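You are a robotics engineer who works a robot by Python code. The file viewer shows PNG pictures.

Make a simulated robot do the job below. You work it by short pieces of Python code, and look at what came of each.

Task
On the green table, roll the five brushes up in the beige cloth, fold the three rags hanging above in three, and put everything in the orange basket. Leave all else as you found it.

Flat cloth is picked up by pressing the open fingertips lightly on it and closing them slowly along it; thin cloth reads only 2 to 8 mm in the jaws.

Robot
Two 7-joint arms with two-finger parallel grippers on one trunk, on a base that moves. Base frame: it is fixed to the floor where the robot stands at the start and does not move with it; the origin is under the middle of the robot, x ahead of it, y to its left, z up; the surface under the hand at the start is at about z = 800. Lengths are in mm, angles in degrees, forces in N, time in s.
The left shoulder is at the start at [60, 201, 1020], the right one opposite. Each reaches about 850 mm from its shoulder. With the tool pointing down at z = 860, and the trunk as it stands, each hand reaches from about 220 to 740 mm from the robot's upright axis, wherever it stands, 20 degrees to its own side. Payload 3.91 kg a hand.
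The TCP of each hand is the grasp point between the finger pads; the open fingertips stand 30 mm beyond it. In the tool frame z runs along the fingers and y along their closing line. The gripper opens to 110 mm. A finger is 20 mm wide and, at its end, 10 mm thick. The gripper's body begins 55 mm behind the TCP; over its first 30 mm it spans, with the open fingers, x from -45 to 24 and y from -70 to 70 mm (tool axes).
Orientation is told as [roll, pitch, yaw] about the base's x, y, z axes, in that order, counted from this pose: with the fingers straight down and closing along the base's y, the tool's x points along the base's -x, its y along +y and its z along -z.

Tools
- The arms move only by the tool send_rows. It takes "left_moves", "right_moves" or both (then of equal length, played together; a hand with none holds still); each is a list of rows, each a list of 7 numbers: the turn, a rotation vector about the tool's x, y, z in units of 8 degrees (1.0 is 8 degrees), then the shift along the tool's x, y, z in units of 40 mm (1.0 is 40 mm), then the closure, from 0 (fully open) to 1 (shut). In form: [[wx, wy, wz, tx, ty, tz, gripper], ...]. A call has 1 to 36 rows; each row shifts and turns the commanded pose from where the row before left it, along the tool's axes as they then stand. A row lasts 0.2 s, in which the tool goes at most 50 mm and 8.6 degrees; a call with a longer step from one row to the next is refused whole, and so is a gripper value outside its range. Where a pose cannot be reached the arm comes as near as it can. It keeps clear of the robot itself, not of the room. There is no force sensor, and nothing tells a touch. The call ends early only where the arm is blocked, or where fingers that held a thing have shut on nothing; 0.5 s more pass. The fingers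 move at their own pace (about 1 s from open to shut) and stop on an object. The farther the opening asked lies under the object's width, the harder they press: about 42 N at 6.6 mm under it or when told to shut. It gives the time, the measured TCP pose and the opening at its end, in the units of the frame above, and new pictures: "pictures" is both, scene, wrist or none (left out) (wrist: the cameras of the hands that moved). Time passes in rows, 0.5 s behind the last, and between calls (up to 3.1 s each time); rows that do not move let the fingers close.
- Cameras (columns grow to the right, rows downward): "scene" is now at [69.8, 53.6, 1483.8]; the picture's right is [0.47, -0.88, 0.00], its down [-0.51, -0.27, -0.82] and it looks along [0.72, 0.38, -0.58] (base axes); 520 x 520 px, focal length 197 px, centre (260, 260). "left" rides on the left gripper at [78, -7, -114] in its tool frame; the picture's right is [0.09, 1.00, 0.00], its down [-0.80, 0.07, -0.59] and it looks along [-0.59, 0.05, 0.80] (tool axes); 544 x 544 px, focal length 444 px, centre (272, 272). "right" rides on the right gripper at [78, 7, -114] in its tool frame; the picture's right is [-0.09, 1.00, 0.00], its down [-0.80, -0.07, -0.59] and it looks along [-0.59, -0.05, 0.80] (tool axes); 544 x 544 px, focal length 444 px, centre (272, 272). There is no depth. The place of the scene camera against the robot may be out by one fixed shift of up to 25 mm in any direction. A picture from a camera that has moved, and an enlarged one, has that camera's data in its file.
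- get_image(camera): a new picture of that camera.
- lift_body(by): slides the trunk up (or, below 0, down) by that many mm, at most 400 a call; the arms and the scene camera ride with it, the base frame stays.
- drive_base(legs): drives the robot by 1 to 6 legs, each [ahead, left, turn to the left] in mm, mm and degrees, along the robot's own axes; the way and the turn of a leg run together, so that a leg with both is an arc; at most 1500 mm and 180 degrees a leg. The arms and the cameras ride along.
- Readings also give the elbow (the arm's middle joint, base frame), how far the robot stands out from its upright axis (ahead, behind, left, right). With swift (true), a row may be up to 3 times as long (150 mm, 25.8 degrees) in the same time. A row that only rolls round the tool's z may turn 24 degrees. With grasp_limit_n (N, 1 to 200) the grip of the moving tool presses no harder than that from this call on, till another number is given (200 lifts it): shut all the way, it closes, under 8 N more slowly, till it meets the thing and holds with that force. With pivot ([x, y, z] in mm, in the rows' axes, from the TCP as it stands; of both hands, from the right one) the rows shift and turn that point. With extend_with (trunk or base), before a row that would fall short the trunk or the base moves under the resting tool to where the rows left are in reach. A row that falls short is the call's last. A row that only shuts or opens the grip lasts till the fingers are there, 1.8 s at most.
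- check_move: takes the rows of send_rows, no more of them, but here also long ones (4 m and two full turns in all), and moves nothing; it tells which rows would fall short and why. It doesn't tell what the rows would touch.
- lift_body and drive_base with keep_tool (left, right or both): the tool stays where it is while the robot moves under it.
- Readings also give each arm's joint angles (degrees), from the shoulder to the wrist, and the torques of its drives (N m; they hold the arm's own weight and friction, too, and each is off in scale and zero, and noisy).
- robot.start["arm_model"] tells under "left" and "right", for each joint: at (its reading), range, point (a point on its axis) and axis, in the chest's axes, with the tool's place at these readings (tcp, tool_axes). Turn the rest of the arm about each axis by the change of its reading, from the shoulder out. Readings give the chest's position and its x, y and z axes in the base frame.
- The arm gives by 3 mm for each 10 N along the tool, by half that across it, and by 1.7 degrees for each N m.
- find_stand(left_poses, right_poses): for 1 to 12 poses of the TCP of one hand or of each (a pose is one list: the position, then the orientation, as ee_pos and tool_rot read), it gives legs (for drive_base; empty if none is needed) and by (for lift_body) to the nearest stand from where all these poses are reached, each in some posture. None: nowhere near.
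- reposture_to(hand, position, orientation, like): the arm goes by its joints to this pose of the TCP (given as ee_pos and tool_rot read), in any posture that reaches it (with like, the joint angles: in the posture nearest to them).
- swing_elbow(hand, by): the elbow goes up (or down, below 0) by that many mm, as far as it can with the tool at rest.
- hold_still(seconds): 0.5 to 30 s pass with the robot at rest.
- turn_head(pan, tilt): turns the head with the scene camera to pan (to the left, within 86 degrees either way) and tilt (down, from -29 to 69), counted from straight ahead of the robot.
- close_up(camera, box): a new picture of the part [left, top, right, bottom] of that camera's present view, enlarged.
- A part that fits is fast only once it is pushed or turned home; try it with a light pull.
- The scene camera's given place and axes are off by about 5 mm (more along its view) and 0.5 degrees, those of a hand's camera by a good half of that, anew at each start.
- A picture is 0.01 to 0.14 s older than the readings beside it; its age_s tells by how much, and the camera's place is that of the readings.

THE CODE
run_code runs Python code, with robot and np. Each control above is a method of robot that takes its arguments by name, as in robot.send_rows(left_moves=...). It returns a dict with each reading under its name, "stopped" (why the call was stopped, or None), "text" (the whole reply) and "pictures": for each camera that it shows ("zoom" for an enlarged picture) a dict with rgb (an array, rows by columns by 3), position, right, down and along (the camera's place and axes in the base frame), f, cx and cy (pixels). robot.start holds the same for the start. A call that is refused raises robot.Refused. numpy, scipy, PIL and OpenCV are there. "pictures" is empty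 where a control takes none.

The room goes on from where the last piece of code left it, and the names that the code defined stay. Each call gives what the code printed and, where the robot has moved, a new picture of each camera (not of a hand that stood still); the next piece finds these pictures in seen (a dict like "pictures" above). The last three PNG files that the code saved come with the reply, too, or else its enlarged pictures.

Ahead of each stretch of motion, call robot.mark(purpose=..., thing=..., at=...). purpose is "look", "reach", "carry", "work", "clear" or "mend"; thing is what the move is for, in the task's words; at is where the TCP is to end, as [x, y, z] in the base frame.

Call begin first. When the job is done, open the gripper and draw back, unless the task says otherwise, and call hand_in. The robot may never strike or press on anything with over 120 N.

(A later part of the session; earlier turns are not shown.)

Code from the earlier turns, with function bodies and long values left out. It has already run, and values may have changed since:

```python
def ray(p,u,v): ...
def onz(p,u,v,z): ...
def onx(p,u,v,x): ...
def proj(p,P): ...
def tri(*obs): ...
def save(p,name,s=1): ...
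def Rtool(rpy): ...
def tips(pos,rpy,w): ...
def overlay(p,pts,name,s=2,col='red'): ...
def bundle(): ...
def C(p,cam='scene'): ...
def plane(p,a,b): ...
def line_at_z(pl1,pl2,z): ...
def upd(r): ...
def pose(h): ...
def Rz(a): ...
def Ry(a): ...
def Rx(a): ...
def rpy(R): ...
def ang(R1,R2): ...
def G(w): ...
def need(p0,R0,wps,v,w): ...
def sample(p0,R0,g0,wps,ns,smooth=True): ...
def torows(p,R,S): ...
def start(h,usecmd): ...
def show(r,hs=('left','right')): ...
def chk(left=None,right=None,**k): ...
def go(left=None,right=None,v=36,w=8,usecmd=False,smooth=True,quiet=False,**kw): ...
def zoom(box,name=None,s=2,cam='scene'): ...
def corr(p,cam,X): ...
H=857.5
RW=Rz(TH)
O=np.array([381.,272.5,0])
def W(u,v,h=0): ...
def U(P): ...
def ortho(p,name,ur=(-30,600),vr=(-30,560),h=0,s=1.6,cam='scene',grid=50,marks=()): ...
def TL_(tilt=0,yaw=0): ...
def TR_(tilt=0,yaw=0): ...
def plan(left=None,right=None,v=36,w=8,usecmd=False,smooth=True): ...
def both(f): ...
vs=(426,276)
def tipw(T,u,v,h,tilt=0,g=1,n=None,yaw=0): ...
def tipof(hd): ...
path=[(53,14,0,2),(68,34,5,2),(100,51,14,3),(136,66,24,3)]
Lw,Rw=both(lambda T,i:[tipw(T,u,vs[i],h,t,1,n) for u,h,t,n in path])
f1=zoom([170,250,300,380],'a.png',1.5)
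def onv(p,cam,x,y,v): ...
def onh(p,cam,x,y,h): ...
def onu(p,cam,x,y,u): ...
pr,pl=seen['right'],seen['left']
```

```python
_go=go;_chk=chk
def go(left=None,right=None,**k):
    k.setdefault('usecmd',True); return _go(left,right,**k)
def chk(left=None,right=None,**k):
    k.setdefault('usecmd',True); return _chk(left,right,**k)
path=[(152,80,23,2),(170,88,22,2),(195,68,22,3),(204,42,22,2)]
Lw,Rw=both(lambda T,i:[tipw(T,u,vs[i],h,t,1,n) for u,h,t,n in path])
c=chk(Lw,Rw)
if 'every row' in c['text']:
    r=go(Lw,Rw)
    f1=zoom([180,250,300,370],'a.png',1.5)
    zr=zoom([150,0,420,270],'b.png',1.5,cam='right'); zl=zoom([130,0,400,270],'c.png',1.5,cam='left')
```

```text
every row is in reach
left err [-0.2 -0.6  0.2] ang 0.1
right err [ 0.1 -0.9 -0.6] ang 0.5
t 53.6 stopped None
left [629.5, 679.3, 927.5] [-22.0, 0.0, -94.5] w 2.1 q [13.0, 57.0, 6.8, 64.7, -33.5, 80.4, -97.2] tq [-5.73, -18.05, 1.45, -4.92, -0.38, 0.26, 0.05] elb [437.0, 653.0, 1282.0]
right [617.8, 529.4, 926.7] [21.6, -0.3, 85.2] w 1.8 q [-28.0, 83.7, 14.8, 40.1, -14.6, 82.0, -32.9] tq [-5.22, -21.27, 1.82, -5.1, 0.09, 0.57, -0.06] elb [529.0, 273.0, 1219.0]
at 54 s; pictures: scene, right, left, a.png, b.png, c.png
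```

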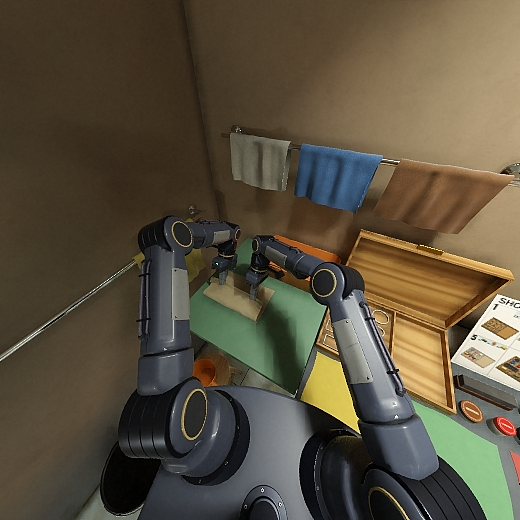

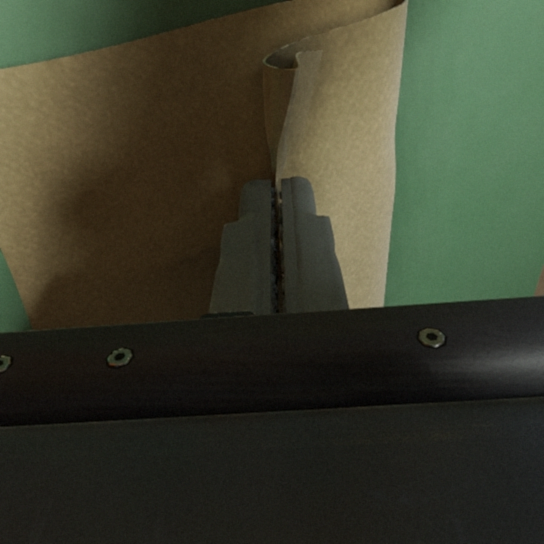

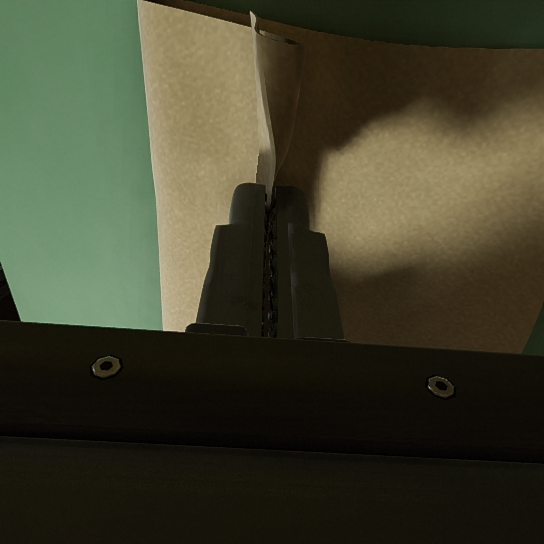

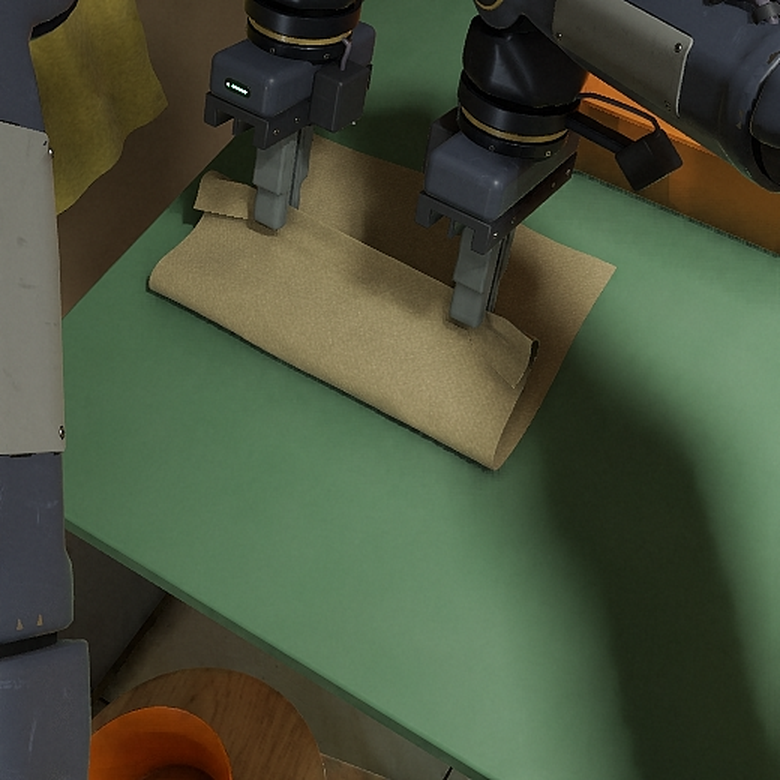

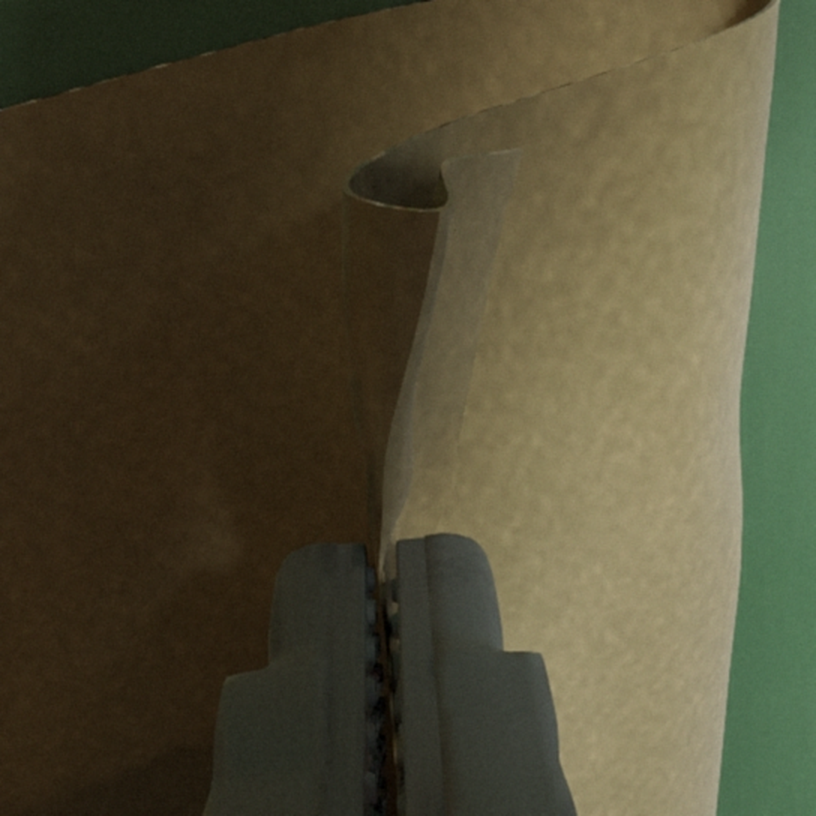

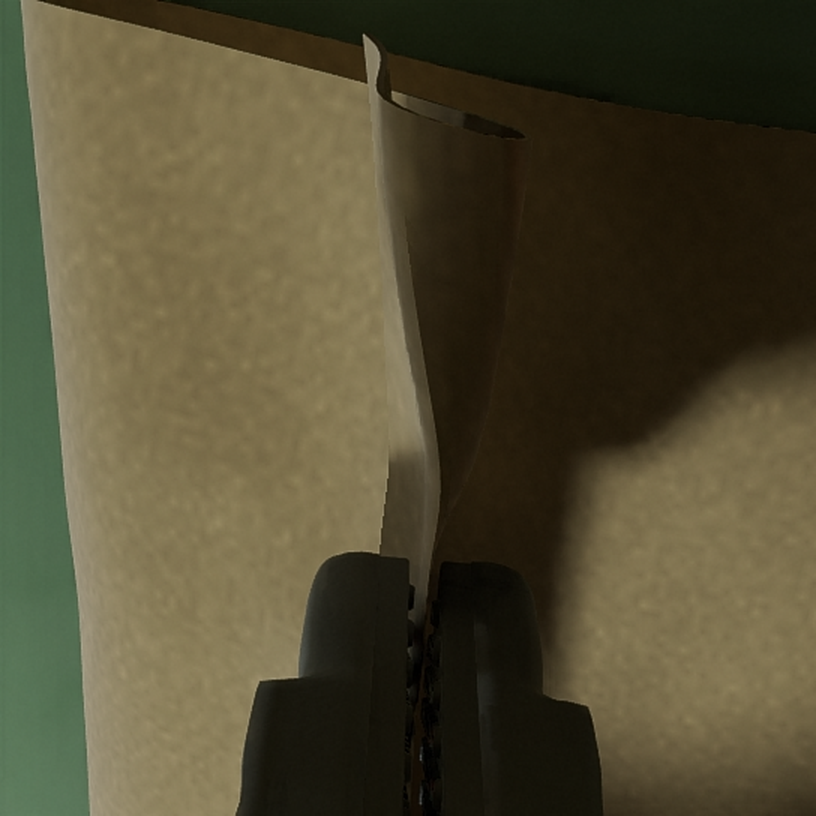

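```python
pr,pl=seen['right'],seen['left']
print('rear fold',onh(f1,'scene',497/1.5,468/1.5,3),onh(f1,'scene',150/1.5,290/1.5,3),onh(f1,'scene',320/1.5,380/1.5,5),'far corner',onh(f1,'scene',616/1.5,266/1.5,1))
for h in (5,15,25): print(h,'rear sil R',onh(pr,'right',395,190,h),onh(pr,'right',385,300,h),'L',onh(pl,'left',160,230,h),onh(pl,'left',163,325,h))
print('hem',onh(pr,'right',263,65,15),onh(pr,'right',270,150,15),onh(pl,'left',280,160,15),onh(pl,'left',303,45,15))
print(U(pr['position']),U(pl['position']))
f2=zoom([200,265,287,335],'a.png',2)
```

```text
rear fold [142.1 218.4   3. ] [136.2 480.8   3. ] [136.7 343.    5. ] far corner [309.  224.1   1. ]
5 rear sil R [128.2 306.1   5. ] [129.1 378.9   5. ] L [132.7 376.4   5. ] [130.1 307.5   5. ]
15 rear sil R [135.5 299.8  15. ] [136.4 368.3  15. ] L [139.8 383.9  15. ] [137.4 319.1  15. ]
25 rear sil R [142.8 293.6  25. ] [143.7 357.8  25. ] L [146.9 391.4  25. ] [144.7 330.8  25. ]
hem [195.4 234.6  15. ] [196.  265.8  15. ] [197.6 433.8  15. ] [201.3 475.   15. ]
[251.  196.1 176.7] [252.2 503.7 176.9]
at 54 s; pictures: a.png
```

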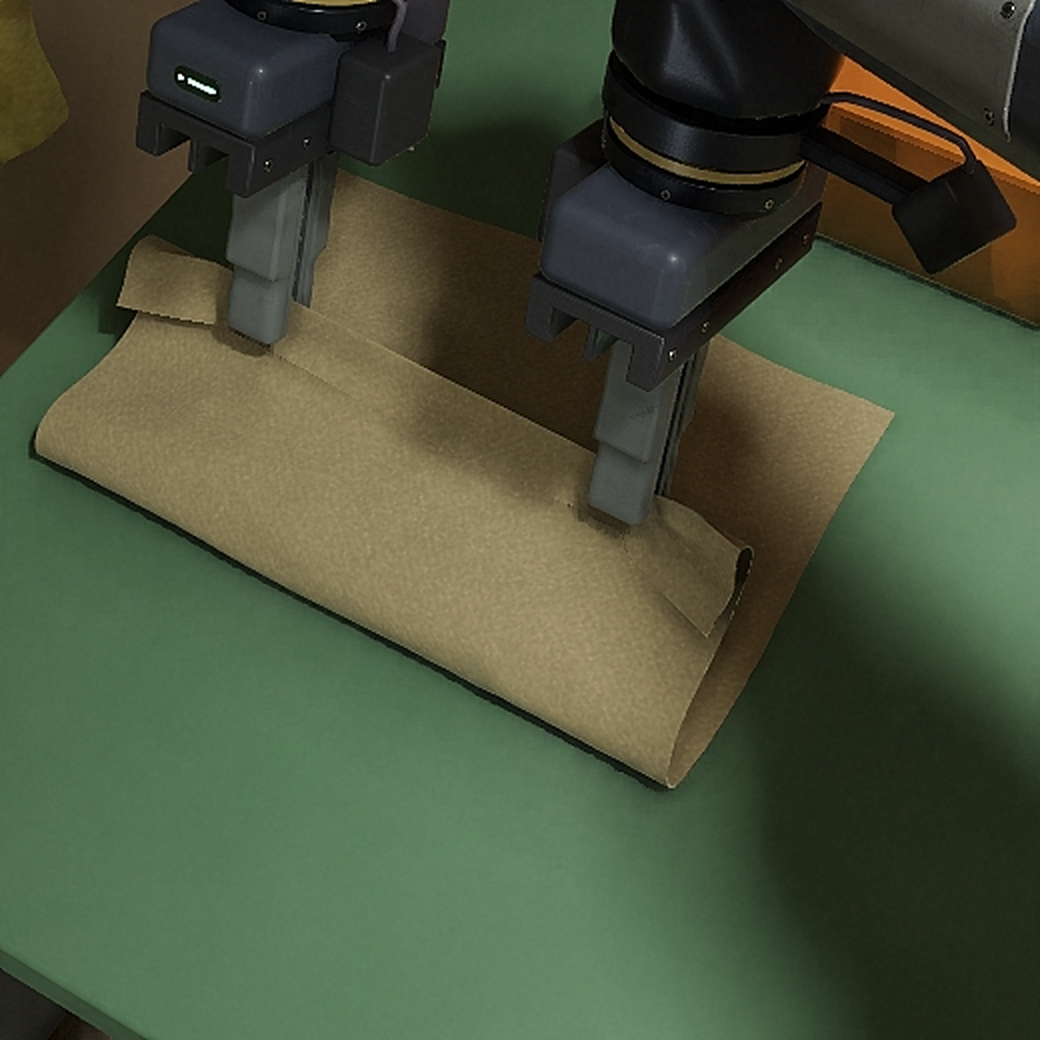

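```python
Lw=[tipw(TL_,203,426,24,22,1,2),tipw(TL_,201,426,10,22,1,2),tipw(TL_,201,426,10,22,G(16),1),tipw(TL_,216,426,50,18,G(25),3),tipw(TL_,195,400,75,8,G(60),3),tipw(TL_,166,366,62,0,G(76),3)]
Rw=[tipw(TR_,203,276,24,22,1,2),tipw(TR_,201,276,10,22,1,2),tipw(TR_,201,276,10,22,G(16),1),tipw(TR_,216,276,50,18,G(25),3),tipw(TR_,200,200,90,0,G(60),3),tipw(TR_,170,90,100,-22,G(76),3)]
c=chk(Lw,Rw)
if 'every row' in c['text']:
    robot.mark(purpose="work",thing="beige cloth",at=Lw[1][0].tolist())
    r=go(Lw[:3],Rw[:3],quiet=True)
    robot.mark(purpose="reach",thing="brushes in the beige cloth",at=W(163,366,35).tolist())
    r=go(Lw[3:],Rw[3:])
    f1=zoom([195,260,295,360],'a.png',2)
```

```text
every row is in reach
left err [-0.9 -0.6  0. ] ang 0.3
right err [-1.3 -0.9 -1.4] ang 0.2
t 58.0 stopped None
left [574.9, 623.4, 949.5] [0.1, -0.2, -94.8] w 75.7 q [14.7, 35.6, 9.2, 101.7, -36.0, 46.2, -86.6] tq [-4.48, -12.91, 2.49, -4.25, 0.04, 0.06, -0.04] elb [349.0, 655.0, 1371.0]
right [545.2, 348.6, 983.9] [-22.0, -0.2, 85.3] w 75.7 q [-54.0, 42.2, -14.5, 117.1, -48.7, 31.9, 8.6] tq [-3.27, -10.77, 0.18, -4.78, -0.21, 0.17, -0.02] elb [377.0, 195.0, 1429.0]
at 58 s; pictures: scene, right, left, a.png
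```

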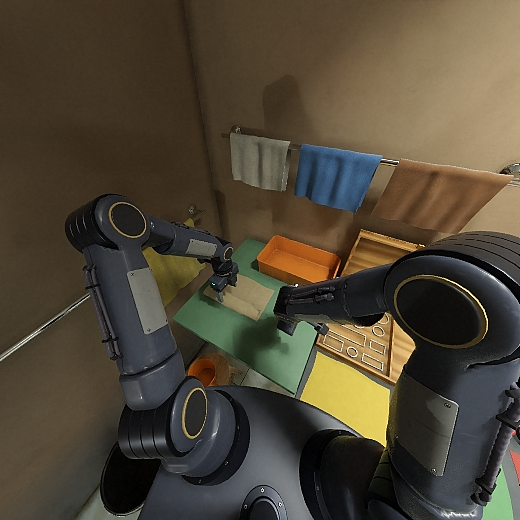

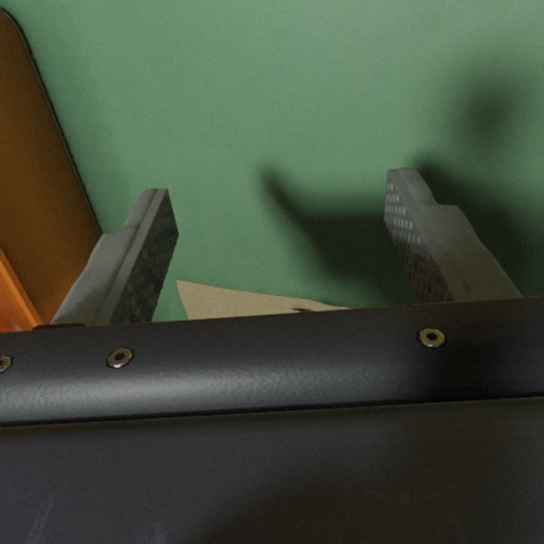

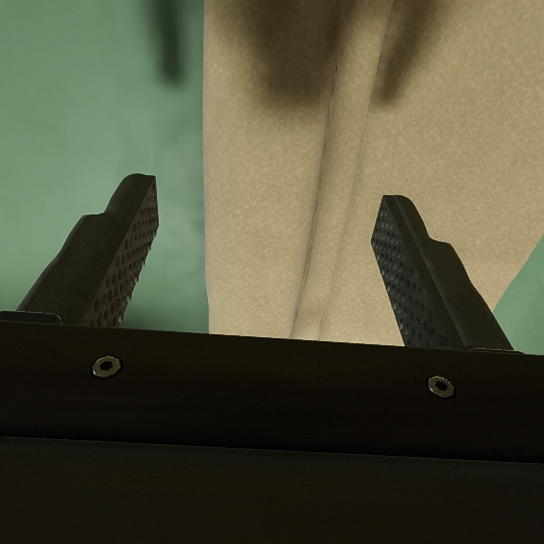

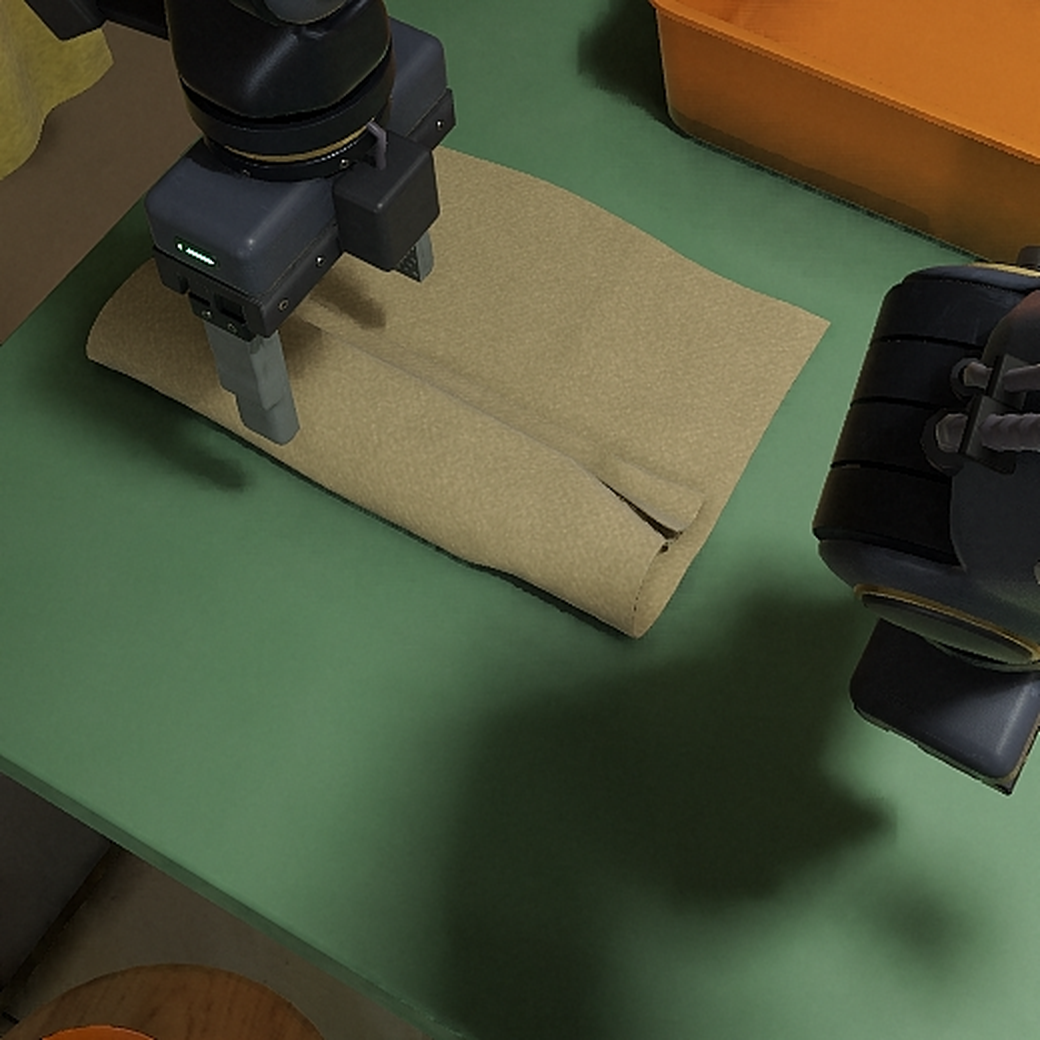

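```python
pl=seen['left']
ortho(pl,'a.png',ur=(110,260),vr=(250,450),h=10,s=4,cam='left',grid=10)
ortho(f1,'b.png',ur=(100,330),vr=(200,500),h=6,s=3,grid=20)
def cw(T,u,v,h,tilt,g,n=None,d=20,yaw=0):
    # place the point d mm behind the fingertips (the bundle's middle) at u,v,h
    R=T(tilt,yaw); return (W(u,v,h)-(30-d)*R[:,2],R,g,n)
def longrows(hd,wps,st=None):
    return torows(*(st or start(hd,True)),[(np.array(w[0]),w[1],w[2]) for w in wps])
def ck(Lw=None,Rw=None):
    k={}
    if Lw: k['left_moves']=longrows('left',Lw)
    if Rw: k['right_moves']=longrows('right',Rw)
    t=robot.check_move(**k)['text']; print(t); return 'every row' in t
for (u,v,h,tl,tr) in ((130,330,65,60,-60),(120,340,70,70,-60),(150,300,70,55,-65)):
    print(u,v,h,tl,tr)
    A=cw(TL_,u,v+15,h,tl,.6,d=12)
    ck([cw(TL_,163,366,20,0,.6),A,A,A],[cw(TR_,u,100,120,-30,.3),cw(TR_,u,150,100,tr,.3),cw(TR_,u-45,v-15,h+25,tr,.3),cw(TR_,u,v-15,h,tr,.3)])
```

```text
130 330 65 60 -60
right hand would fall short: row 3 (row 3: the arm would meet the other arm; short by 32.0 mm and 0.0 degrees; another posture of the arm reaches the last pose; with extend_with the robot looks for a place from which the rows are in reach)
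120 340 70 70 -60
right hand would fall short: row 3 (row 3: the arm would meet the other arm; short by 124.0 mm and 0.0 degrees; another posture of the arm reaches the last pose; with extend_with the robot looks for a place from which the rows are in reach)
150 300 70 55 -65
every row is in reach
at 58 s; pictures: scene, a.png, b.png
```

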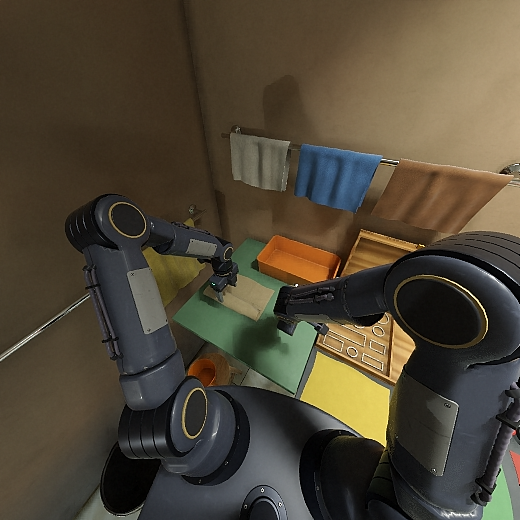

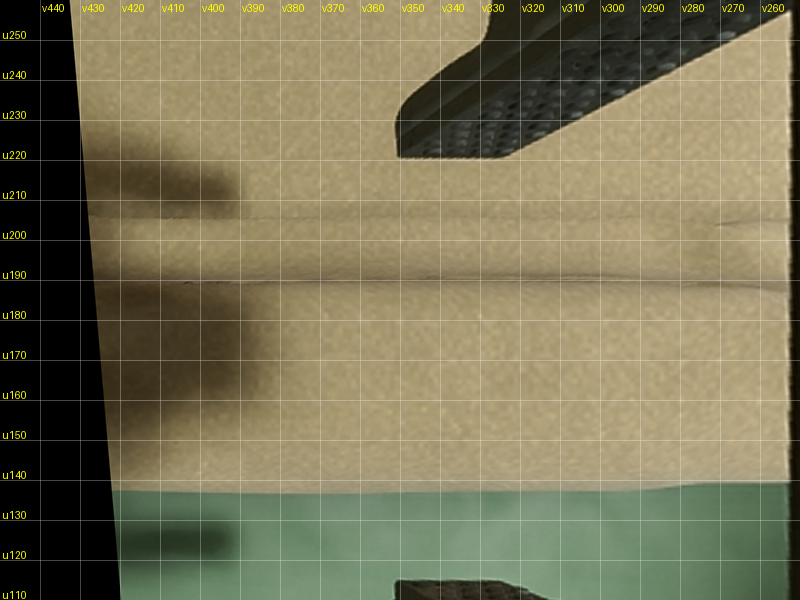

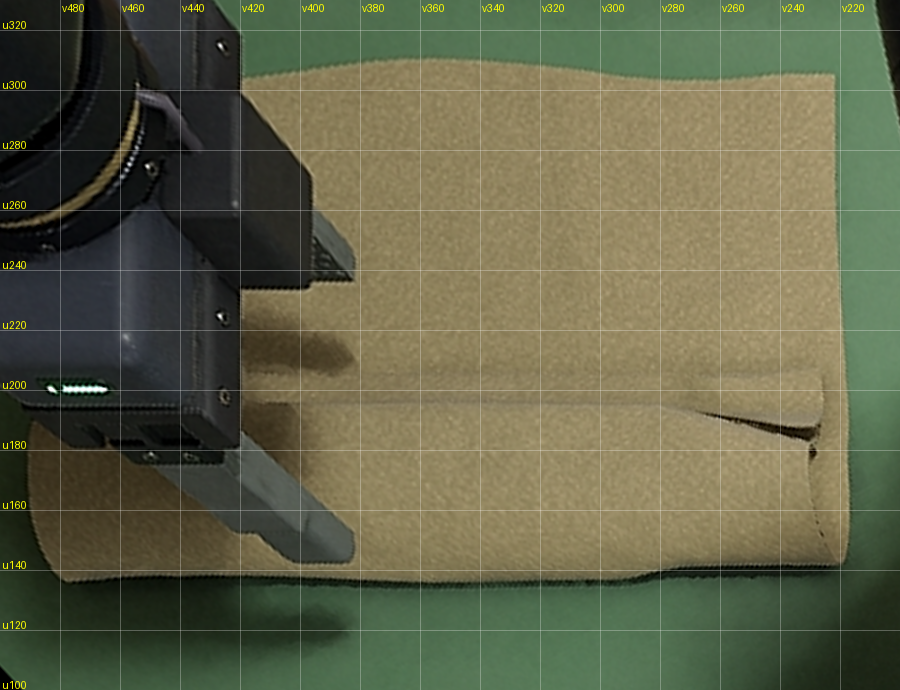

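```python
def seq(u,v,h,a,b,s):
    L=[];R=[]
    def add(l,r_): L.append(l);R.append(r_)
    def back(T,vv,t,k,side=0):
        w=cw(T,u,vv+side,h,t,.4,d=20-k); return w
    l1=cw(TL_,u,v+s,h,a,.6,d=10)
    add(cw(TL_,163,366,15,0,.6,d=10),cw(TR_,u,90,140,b,.4))
    add(l1,back(TR_,v-s,b,70,-60)); add(l1,back(TR_,v-s,b,50)); r1=cw(TR_,u,v-s,h,b,.7); add(l1,r1)
    add(back(TL_,v+s,a,50),r1); add(back(TL_,v+s,a,50,110),r1)
    r2=cw(TR_,u,v-s,h,a,.7); add(back(TL_,v+s,b,50,110),r2); add(back(TL_,v+s,b,50),r2); l2=cw(TL_,u,v+s,h,b,.6); add(l2,r2)
    add(l2,back(TR_,v-s,a,50))
    return L,R
for args in ((130,255,125,60,-30,15),(130,255,125,60,-40,15),(130,255,125,55,-45,20),(110,280,125,55,-45,20)):
    print(args); ck(*seq(*args))
```

```text
(130, 255, 125, 60, -30, 15)
left hand would fall short: row 5, 6 (row 5: the arm would meet the other arm; short by 31.0 mm and 0.0 degrees; another posture of the arm reaches the last pose; with extend_with the robot looks for a place from which the rows are in reach)
right hand would fall short: row 3, 4, 5 (row 3: the arm would meet the other arm; short by 57.0 mm and 0.0 degrees; another posture of the arm reaches the last pose; with extend_with the robot looks for a place from which the rows are in reach)
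(130, 255, 125, 60, -40, 15)
left hand would fall short: row 5, 6, 7 (row 5: joint 6 at its end (1 is at the shoulder); short by 14.0 mm and 0.0 degrees; another posture of the arm reaches the last pose; with extend_with the robot looks for a place from which the rows are in reach)
(130, 255, 125, 55, -45, 20)
left hand would fall short: row 5, 6 (row 5: the arm would meet the other arm; short by 39.0 mm and 0.0 degrees; another posture of the arm reaches the last pose; with extend_with the robot looks for a place from which the rows are in reach)
right hand would fall short: row 3, 4, 5 (row 3: the arm would meet the other arm; short by 62.0 mm and 0.0 degrees; another posture of the arm reaches the last pose; with extend_with the robot looks for a place from which the rows are in reach)
(110, 280, 125, 55, -45, 20)
left hand would fall short: row 2 (row 2: the arm would meet the other arm; short by 10.0 mm and 4.0 degrees; another posture of the arm reaches the last pose; with extend_with the robot looks for a place from which the rows are in reach)
right hand would fall short: row 2 (row 2: the arm would meet the other arm; short by 10.0 mm and 0.0 degrees; another posture of the arm reaches the last pose; with extend_with the robot looks for a place from which the rows are in reach)
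at 58 s; pictures: scene
```

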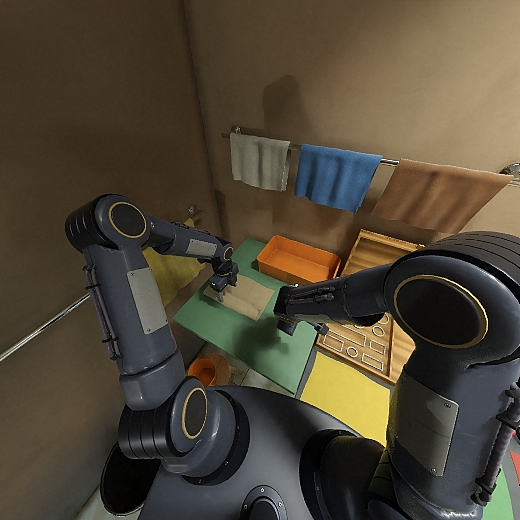

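```python
import itertools,time,re
def ckq(Lw=None,Rw=None):
    k={}
    if Lw: k['left_moves']=longrows('left',Lw)
    if Rw: k['right_moves']=longrows('right',Rw)
    t=robot.check_move(**k)['text']
    if 'every row' in t: return 'OK'
    return ' | '.join(re.sub(r'; another.*|; with ext.*|\(1 is at the shoulder\)','',x).replace(' hand would fall short','') for x in t.split('\n'))
t0=time.time()
for s in (45,50,55,60):
    print(s,ckq([cw(TL_,140,330+s,60,0,.6)],[cw(TR_,140,330-s,60,0,.6)]))
print(time.time()-t0)
def type1(u,v,h,a,rel,s):
    l1=cw(TL_,u,v+s,h,a,.6,d=10); b=a-rel
    return ckq([l1,l1,l1,l1,cw(TL_,u,v+s,h,a,.4,d=-22)],[cw(TR_,u,90,140,b,.4),cw(TR_,u,v-s-60,h,b,.4,d=-25),cw(TR_,u,v-s,h,b,.4,d=-25),cw(TR_,u,v-s,h,b,.7),cw(TR_,u,v-s,h,b,.7)])
for u,v,h,a,rel,s in ((150,350,70,50,90,15),(150,350,70,50,100,15),(150,300,70,50,90,15),(150,300,70,50,100,15),(150,350,70,50,90,30),(150,300,70,50,90,30),(150,300,70,50,90,45),(190,300,70,45,90,15),(190,300,70,45,100,15),(190,300,70,45,90,30)):
    print((u,v,h,a,rel,s),type1(u,v,h,a,rel,s))
```

```text
45 OK
50 OK
55 OK
60 OK
0.5623564720153809
(150, 350, 70, 50, 90, 15) left: row 5 (row 5: the arm would meet the other arm; short by 32.0 mm and 0.0 degrees | right: row 2, 3 (row 2: the arm would meet the other arm; short by 42.0 mm and 0.0 degrees
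(150, 350, 70, 50, 100, 15) OK
(150, 300, 70, 50, 90, 15) right: row 3 (row 3: the arm would meet the other arm; short by 40.0 mm and 0.0 degrees
(150, 300, 70, 50, 100, 15) OK
(150, 350, 70, 50, 90, 30) left: row 5 (row 5: the arm would meet the other arm; short by 21.0 mm and 0.0 degrees | right: row 2, 3 (row 2: the arm would meet the other arm; short by 25.0 mm and 0.0 degrees
(150, 300, 70, 50, 90, 30) right: row 3 (row 3: the arm would meet the other arm; short by 30.0 mm and 0.0 degrees
(150, 300, 70, 50, 90, 45) right: row 3 (row 3: the arm would meet the other arm; short by 10.0 mm and 0.0 degrees
(190, 300, 70, 45, 90, 15) OK
(190, 300, 70, 45, 100, 15) OK
(190, 300, 70, 45, 90, 30) OK
at 58 s; pictures: scene
```

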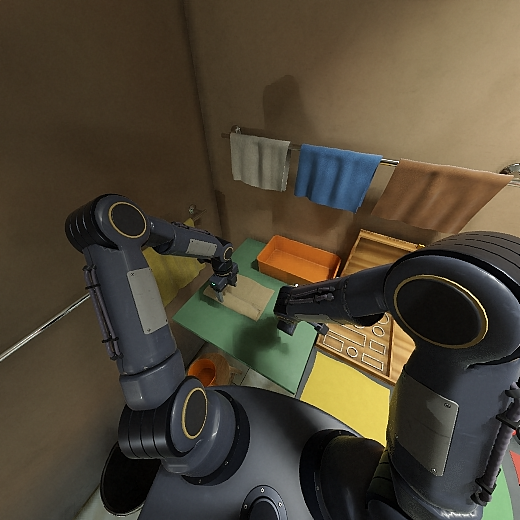

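```python
def seq(p1,p2,s=15):
    (u,v,h,a,b),(u2,v2,h2,a2,b2)=p1,p2
    L=[];R=[]
    def add(l,r_): L.append(l);R.append(r_)
    l1=cw(TL_,u,v+s,h,a,.6,d=10)
    add(cw(TL_,163,366,15,0,.6,d=10),cw(TR_,u,90,140,b,.4))
    add(l1,cw(TR_,u,v-s-60,h,b,.4,d=-25)); add(l1,cw(TR_,u,v-s,h,b,.4,d=-25)); r1=cw(TR_,u,v-s,h,b,.7); add(l1,r1)
    add(cw(TL_,u,v+s,h,a,.4,d=-25),r1); add(cw(TL_,u,v+s+95,h,a-10,.4,d=-25),r1)
    r2=cw(TR_,u2,v2-s,h2,a2,.7); add(cw(TL_,u2,v2+s+95,h2,b2,.4,d=-30),r2); add(cw(TL_,u2,v2+s,h2,b2,.4,d=-30),r2); l2=cw(TL_,u2,v2+s,h2,b2,.6); add(l2,r2)
    add(l2,cw(TR_,u2,v2-s,h2,a2,.4,d=-25)); add(l2,cw(TR_,u2,v2-s-95,h2,a2-10,.4,d=-25))
    return L,R
for p1,p2 in (((170,330,75,45,-50),(140,290,70,35,-60)),((170,300,75,45,-50),(150,270,70,40,-55)),((170,300,75,45,-50),(170,250,70,40,-55)),((170,300,75,45,-50),(190,220,70,40,-55)),((170,345,75,45,-55),(120,345,70,20,-70)),((170,345,75,45,-55),(90,345,70,30,-60))):
    print(p1,p2,ckq(*seq(p1,p2)))
```

```text
(170, 330, 75, 45, -50) (140, 290, 70, 35, -60) right: row 3 (row 3: the arm would meet the other arm; short by 30.0 mm and 0.0 degrees
(170, 300, 75, 45, -50) (150, 270, 70, 40, -55) OK
(170, 300, 75, 45, -50) (170, 250, 70, 40, -55) OK
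(170, 300, 75, 45, -50) (190, 220, 70, 40, -55) OK
(170, 345, 75, 45, -55) (120, 345, 70, 20, -70) OK
(170, 345, 75, 45, -55) (90, 345, 70, 30, -60) OK
at 58 s; pictures: scene
```

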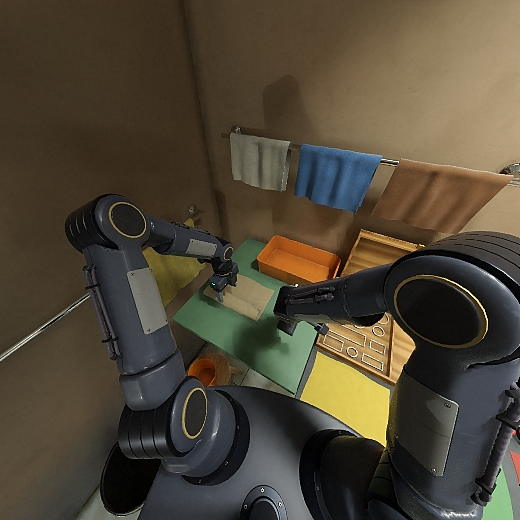

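```python
robot.mark(purpose="reach",thing="brushes in the beige cloth",at=W(168,365,37).tolist())
r=go([tipw(TL_,168,365,30,0,G(84),2),tipw(TL_,168,365,7,0,G(84),3),tipw(TL_,168,365,7,0,1,1)],grasp_limit_n=15)
f1=zoom([195,260,295,360],'a.png',2)
```

```text
left err [ 0.2 -0.9  0.6] ang 0.3
t 62.7 stopped None
left [577.9, 622.0, 895.1] [0.0, -0.3, -94.7] w 43.7 q [14.8, 43.0, 6.3, 101.0, -39.5, 39.3, -83.9] tq [-4.23, -12.81, 2.2, -3.17, 0.06, 0.06, -0.09] elb [381.0, 660.0, 1342.0]
at 63 s; pictures: scene, left, a.png
```

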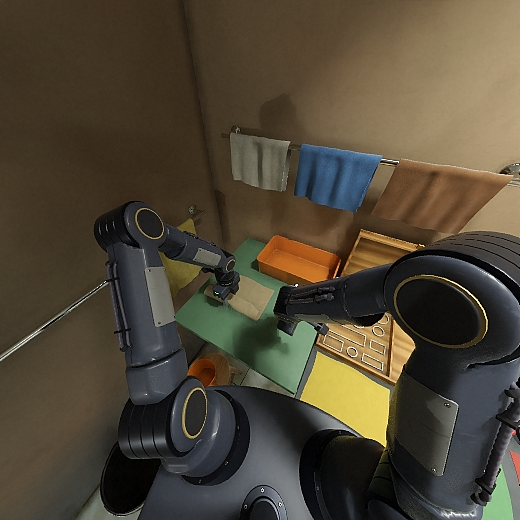

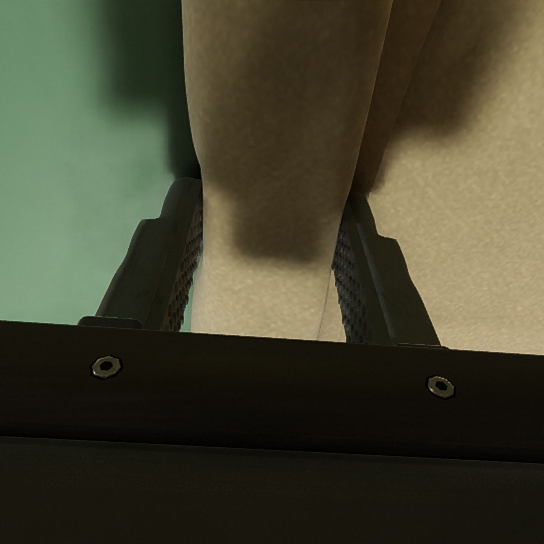

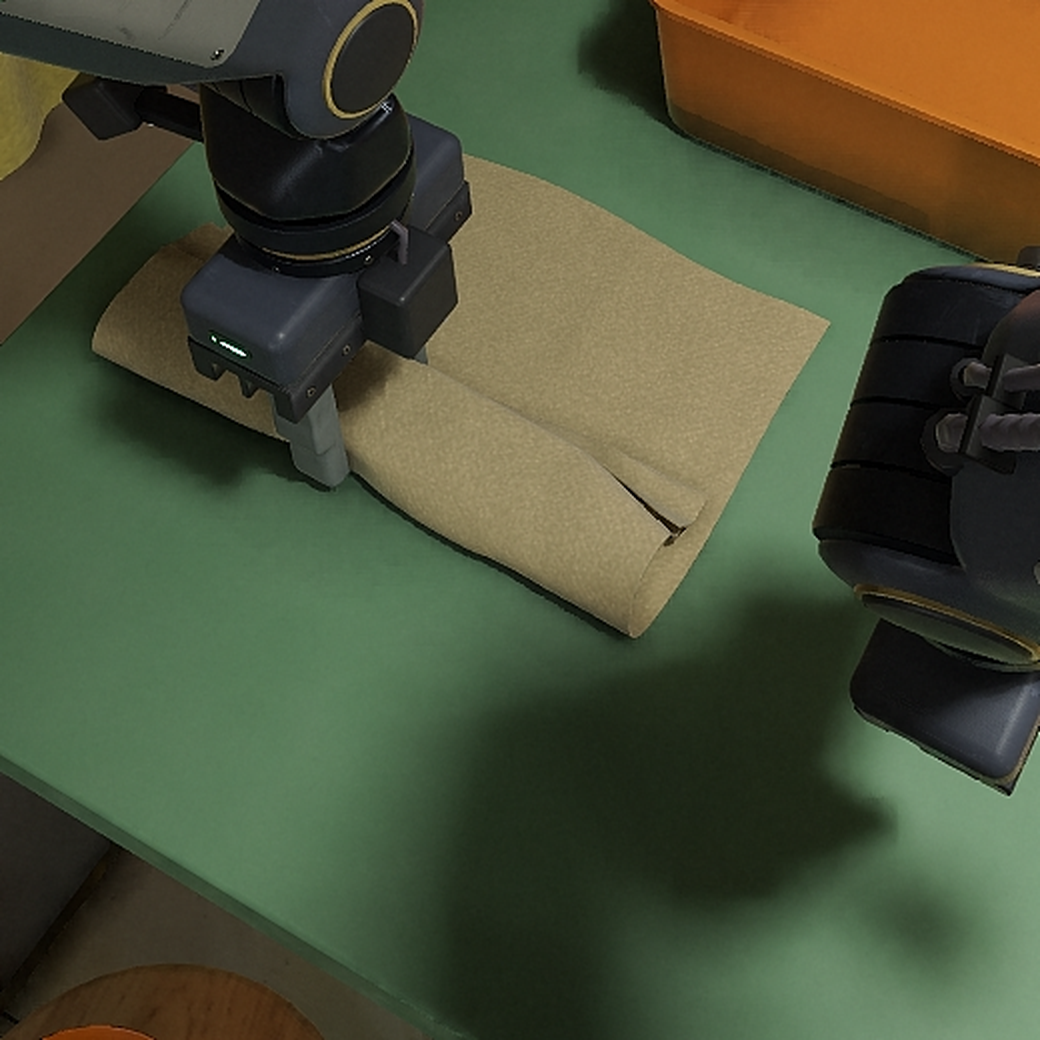

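```python
Lw=[cw(TL_,168,365,26,3,1,2,d=9),cw(TL_,168,365,46,22,1,3,d=9),cw(TL_,170,365,62,45,1,4,d=9)]
Rw=[cw(TR_,165,115,110,-30,G(72),2),cw(TR_,150,190,100,-45,G(68),3),cw(TR_,170,270,62,-55,G(62),4,d=-40)]
c=chk(Lw,Rw)
if 'every row' in c['text']:
    robot.mark(purpose="work",thing="brushes in the beige cloth",at=Lw[-1][0].tolist())
    r=go(Lw,Rw)
    f1=zoom([195,255,295,355],'a.png',2)
```

```text
left hand would fall short: row 9 (row 9: the arm would meet the other arm; short by 1.0 mm and 3.0 degrees; another posture of the arm reaches the last pose; with extend_with the robot looks for a place from which the rows are in reach)
at 65 s; pictures: scene
```

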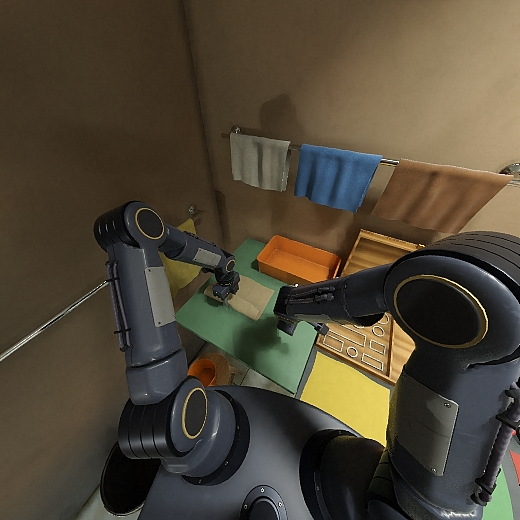

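```python
def chk2(Lw,Rw,**k):
    S,rows=plan(Lw,Rw,usecmd=True,**k); t=robot.check_move(**{a:b[:36] for a,b in rows.items()})['text']; print(len(next(iter(rows.values()))),t[:400]); return 'every row' in t
for u in (185,200):
  for a,b in ((42,-55),(40,-58),(45,-52)):
    Lw=[cw(TL_,170,365,26,3,1,2,d=9),cw(TL_,u-8,365,46,22,1,3,d=9),cw(TL_,u,365,62,a,1,4,d=9)]
    Rw=[cw(TR_,170,115,110,-30,G(72),2),cw(TR_,u-15,190,100,-45,G(68),3),cw(TR_,u,270,62,b,G(62),4,d=-32)]
    print(u,a,b);chk2(Lw+[Lw[-1]]*2,Rw+[cw(TR_,u,330,62,b,G(62),3,d=-22),cw(TR_,u,335,62,b,G(62),3,d=20)])
```

```text
185 42 -55
17 every row is in reach
185 40 -58
17 every row is in reach
185 45 -52
17 left hand would fall short: row 9 (row 9: the arm would meet the other arm; short by 1.0 mm and 3.0 degrees; another posture of the arm reaches the last pose; with extend_with the robot looks for a place from which the rows are in reach)
200 42 -55
17 every row is in reach
200 40 -58
17 every row is in reach
200 45 -52
17 left hand would fall short: row 9 (row 9: the arm would meet the other arm; short by 1.0 mm and 3.0 degrees; another posture of the arm reaches the last pose; with extend_with the robot looks for a place from which the rows are in reach)
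at 65 s; pictures: scene
```

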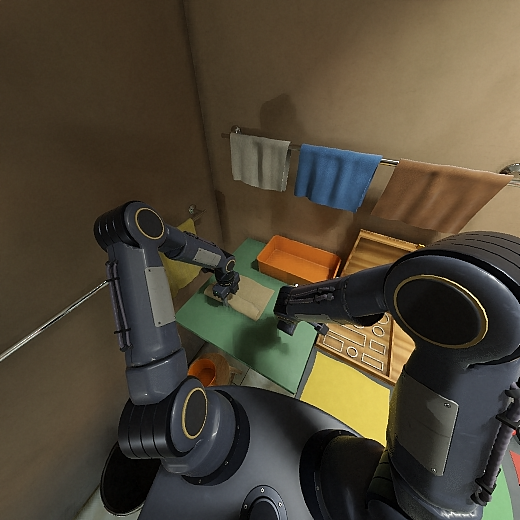

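```python
u,a,b=185,41,-57
Lw=[cw(TL_,170,365,26,3,1,2,d=9),cw(TL_,u-8,365,46,20,1,3,d=9),cw(TL_,u,365,62,a,1,4,d=9)]
Rw=[cw(TR_,170,115,110,-30,G(72),2),cw(TR_,u-15,190,100,-45,G(68),3),cw(TR_,u,270,62,b,G(62),4,d=-36)]
if chk2(Lw,Rw):
    robot.mark(purpose="work",thing="brushes in the beige cloth",at=Lw[-1][0].tolist())
    r=go(Lw,Rw)
    f1=zoom([195,255,295,355],'a.png',2)
```

```text
9 left hand would fall short: row 9 (row 9: the arm would meet the other arm; short by 2.0 mm and 3.0 degrees; another posture of the arm reaches the last pose; with extend_with the robot looks for a place from which the rows are in reach)
at 65 s; pictures: scene
```

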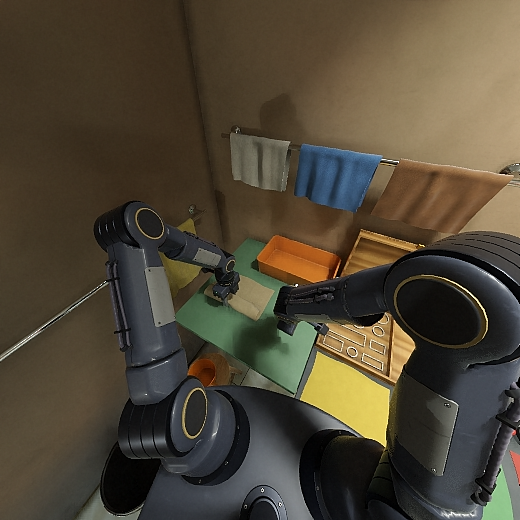

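```python
u,a,b=200,41,-56
Lw=[cw(TL_,171,365,27,3,1,2,d=9),cw(TL_,u-14,365,47,20,1,3,d=9),cw(TL_,u,365,62,a,1,4,d=9)]
Rw=[cw(TR_,175,115,110,-30,G(72),2),cw(TR_,u-20,190,100,-45,G(68),3),cw(TR_,u,275,62,b,G(62),4,d=-34)]
if chk2(Lw,Rw):
    robot.mark(purpose="work",thing="brushes in the beige cloth",at=Lw[-1][0].tolist())
    r=go(Lw,Rw)
    f1=zoom([195,255,295,355],'a.png',2)
```

```text
9 left hand would fall short: row 9 (row 9: the arm would meet the other arm; short by 3.0 mm and 3.0 degrees; another posture of the arm reaches the last pose; with extend_with the robot looks for a place from which the rows are in reach)
at 65 s; pictures: scene
```

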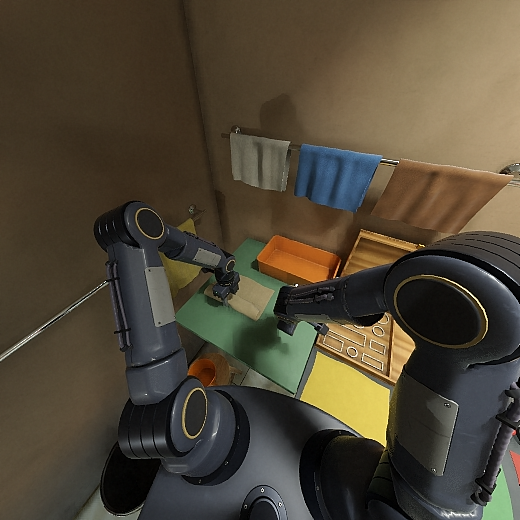

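```python
u,a,b=185,42,-56
Lw=[cw(TL_,170,365,27,3,1,2,d=9),cw(TL_,u-8,365,47,20,1,3,d=9),cw(TL_,u,365,62,a,1,4,d=9)]
chk2(Lw,None)
for vv,d,n in ((275,-34,4),(275,-34,7),(240,-34,4),(275,-20,4),(330,-25,7)):
    Rw=[cw(TR_,170,115,110,-30,G(72),2),cw(TR_,u-15,190,100,-45,G(68),3),cw(TR_,u,vv,62,b,G(62),n,d=d)]
    print(vv,d,n);chk2(Lw,Rw)
```

```text
9 every row is in reach
275 -34 4
9 left hand would fall short: row 9 (row 9: the arm would meet the other arm; short by 2.0 mm and 3.0 degrees; another posture of the arm reaches the last pose; with extend_with the robot looks for a place from which the rows are in reach)
275 -34 7
12 every row is in reach
240 -34 4
9 every row is in reach
275 -20 4
9 left hand would fall short: row 9 (row 9: the arm would meet the other arm; short by 2.0 mm and 3.0 degrees; another posture of the arm reaches the last pose; with extend_with the robot looks for a place from which the rows are in reach)
330 -25 7
12 every row is in reach
at 65 s; pictures: scene
```

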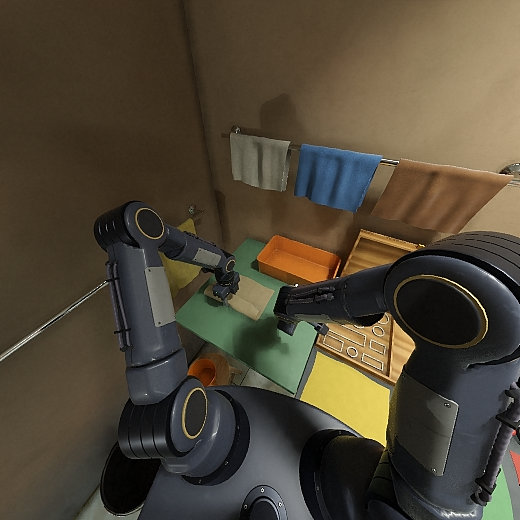

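```python
Rw=[cw(TR_,170,115,110,-30,G(72),2),cw(TR_,u-15,190,100,-45,G(68),3),cw(TR_,u,275,62,b,G(62),7,d=-34)]
robot.mark(purpose="work",thing="brushes in the beige cloth",at=Lw[-1][0].tolist())
r=go(Lw,Rw)
f1=zoom([195,255,295,355],'a.png',2)
```

```text
left err [-0.7 -1.  -0.3] ang 0.5
right err [-0.9 -0.8 -0.6] ang 0.4
t 69.9 stopped None
left [608.0, 619.4, 934.8] [-41.6, -0.2, -94.7] w 43.7 q [23.7, 74.1, 48.2, 57.8, -62.8, 115.3, -78.4] tq [-6.54, -18.55, 4.48, -1.85, 0.18, 0.88, -0.03] elb [452.0, 688.0, 1173.0]
right [533.7, 535.2, 954.7] [-56.1, -0.4, 85.3] w 61.6 q [-69.5, 75.1, -6.6, 86.0, -74.4, 60.2, 46.4] tq [-2.41, -18.18, -1.0, -4.49, -0.61, 0.63, -0.07] elb [327.0, 359.9, 1318.0]
at 70 s; pictures: scene, right, left, a.png
```

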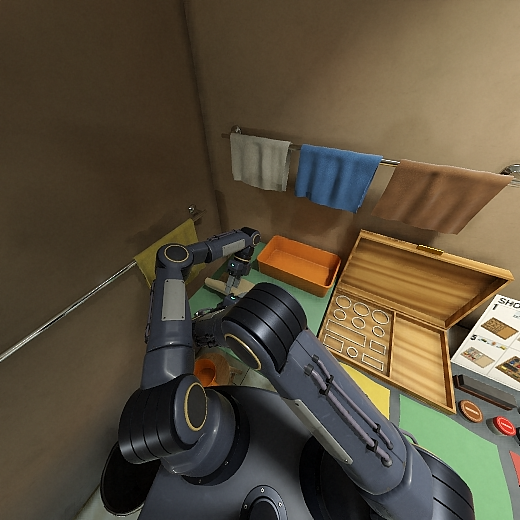

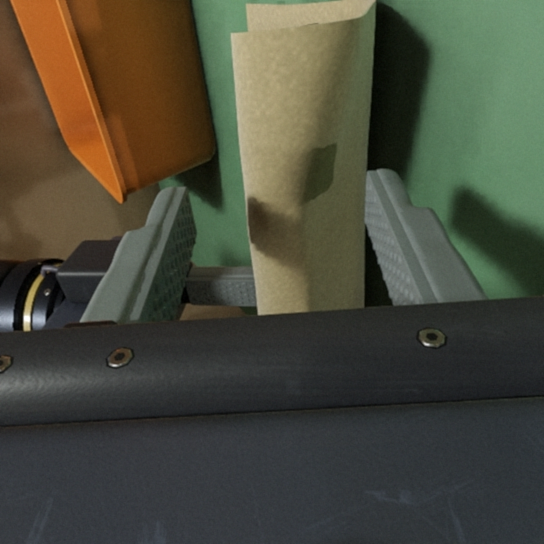

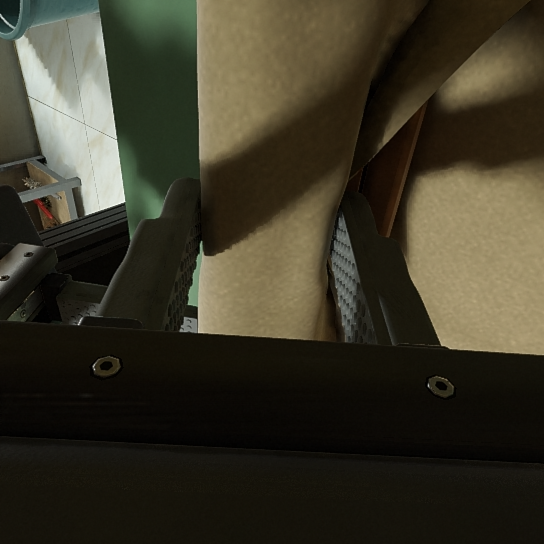

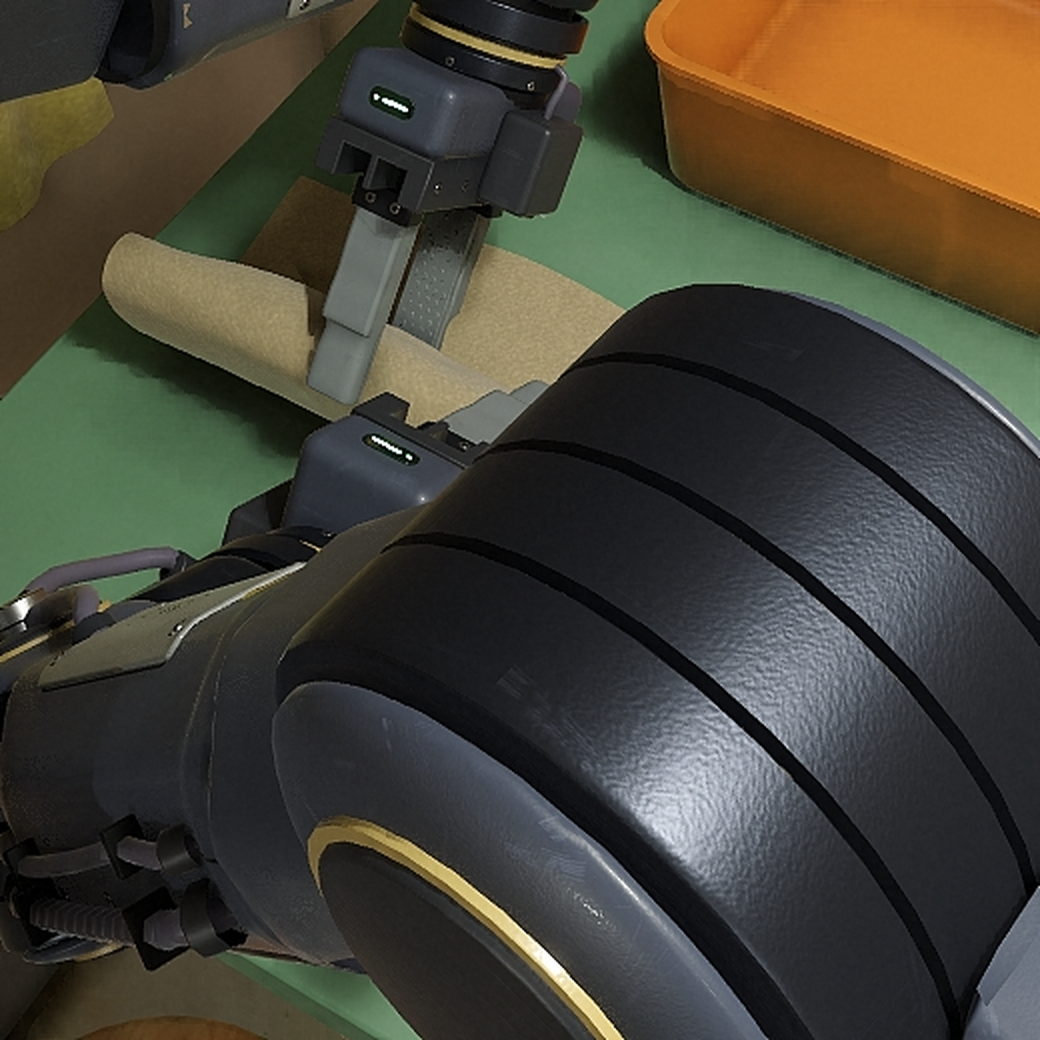

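```python
zl=zoom([270,0,544,300],'a.png',1.8,cam='left'); zr=zoom([190,0,420,230],'b.png',1.5,cam='right')
pl=seen['left'];pr=seen['right']
for h in (8,15,30,45): print(h,onh(pl,'left',415,115,h),onh(pl,'left',385,200,h),onh(pl,'left',428,100,h),onh(pl,'left',398,236,h),onh(pl,'left',362,185,h))
print(U(pl['position']))
```

```text
8 [203.1 396.3   8. ] [200.3 362.2   8. ] [206.1 402.1   8. ] [209.7 349.8   8. ] [189.  364.3   8. ]
15 [206.  398.3  15. ] [203.4 365.7  15. ] [208.9 403.8  15. ] [212.3 354.   15. ] [192.6 367.8  15. ]
30 [212.3 402.6  30. ] [210.  373.4  30. ] [214.9 407.5  30. ] [218.  362.8  30. ] [200.3 375.2  30. ]
45 [218.6 406.9  45. ] [216.5 381.   45. ] [220.9 411.3  45. ] [223.6 371.7  45. ] [207.9 382.7  45. ]
[270.2 442.6 165.5]
at 70 s; pictures: a.png, b.png
```

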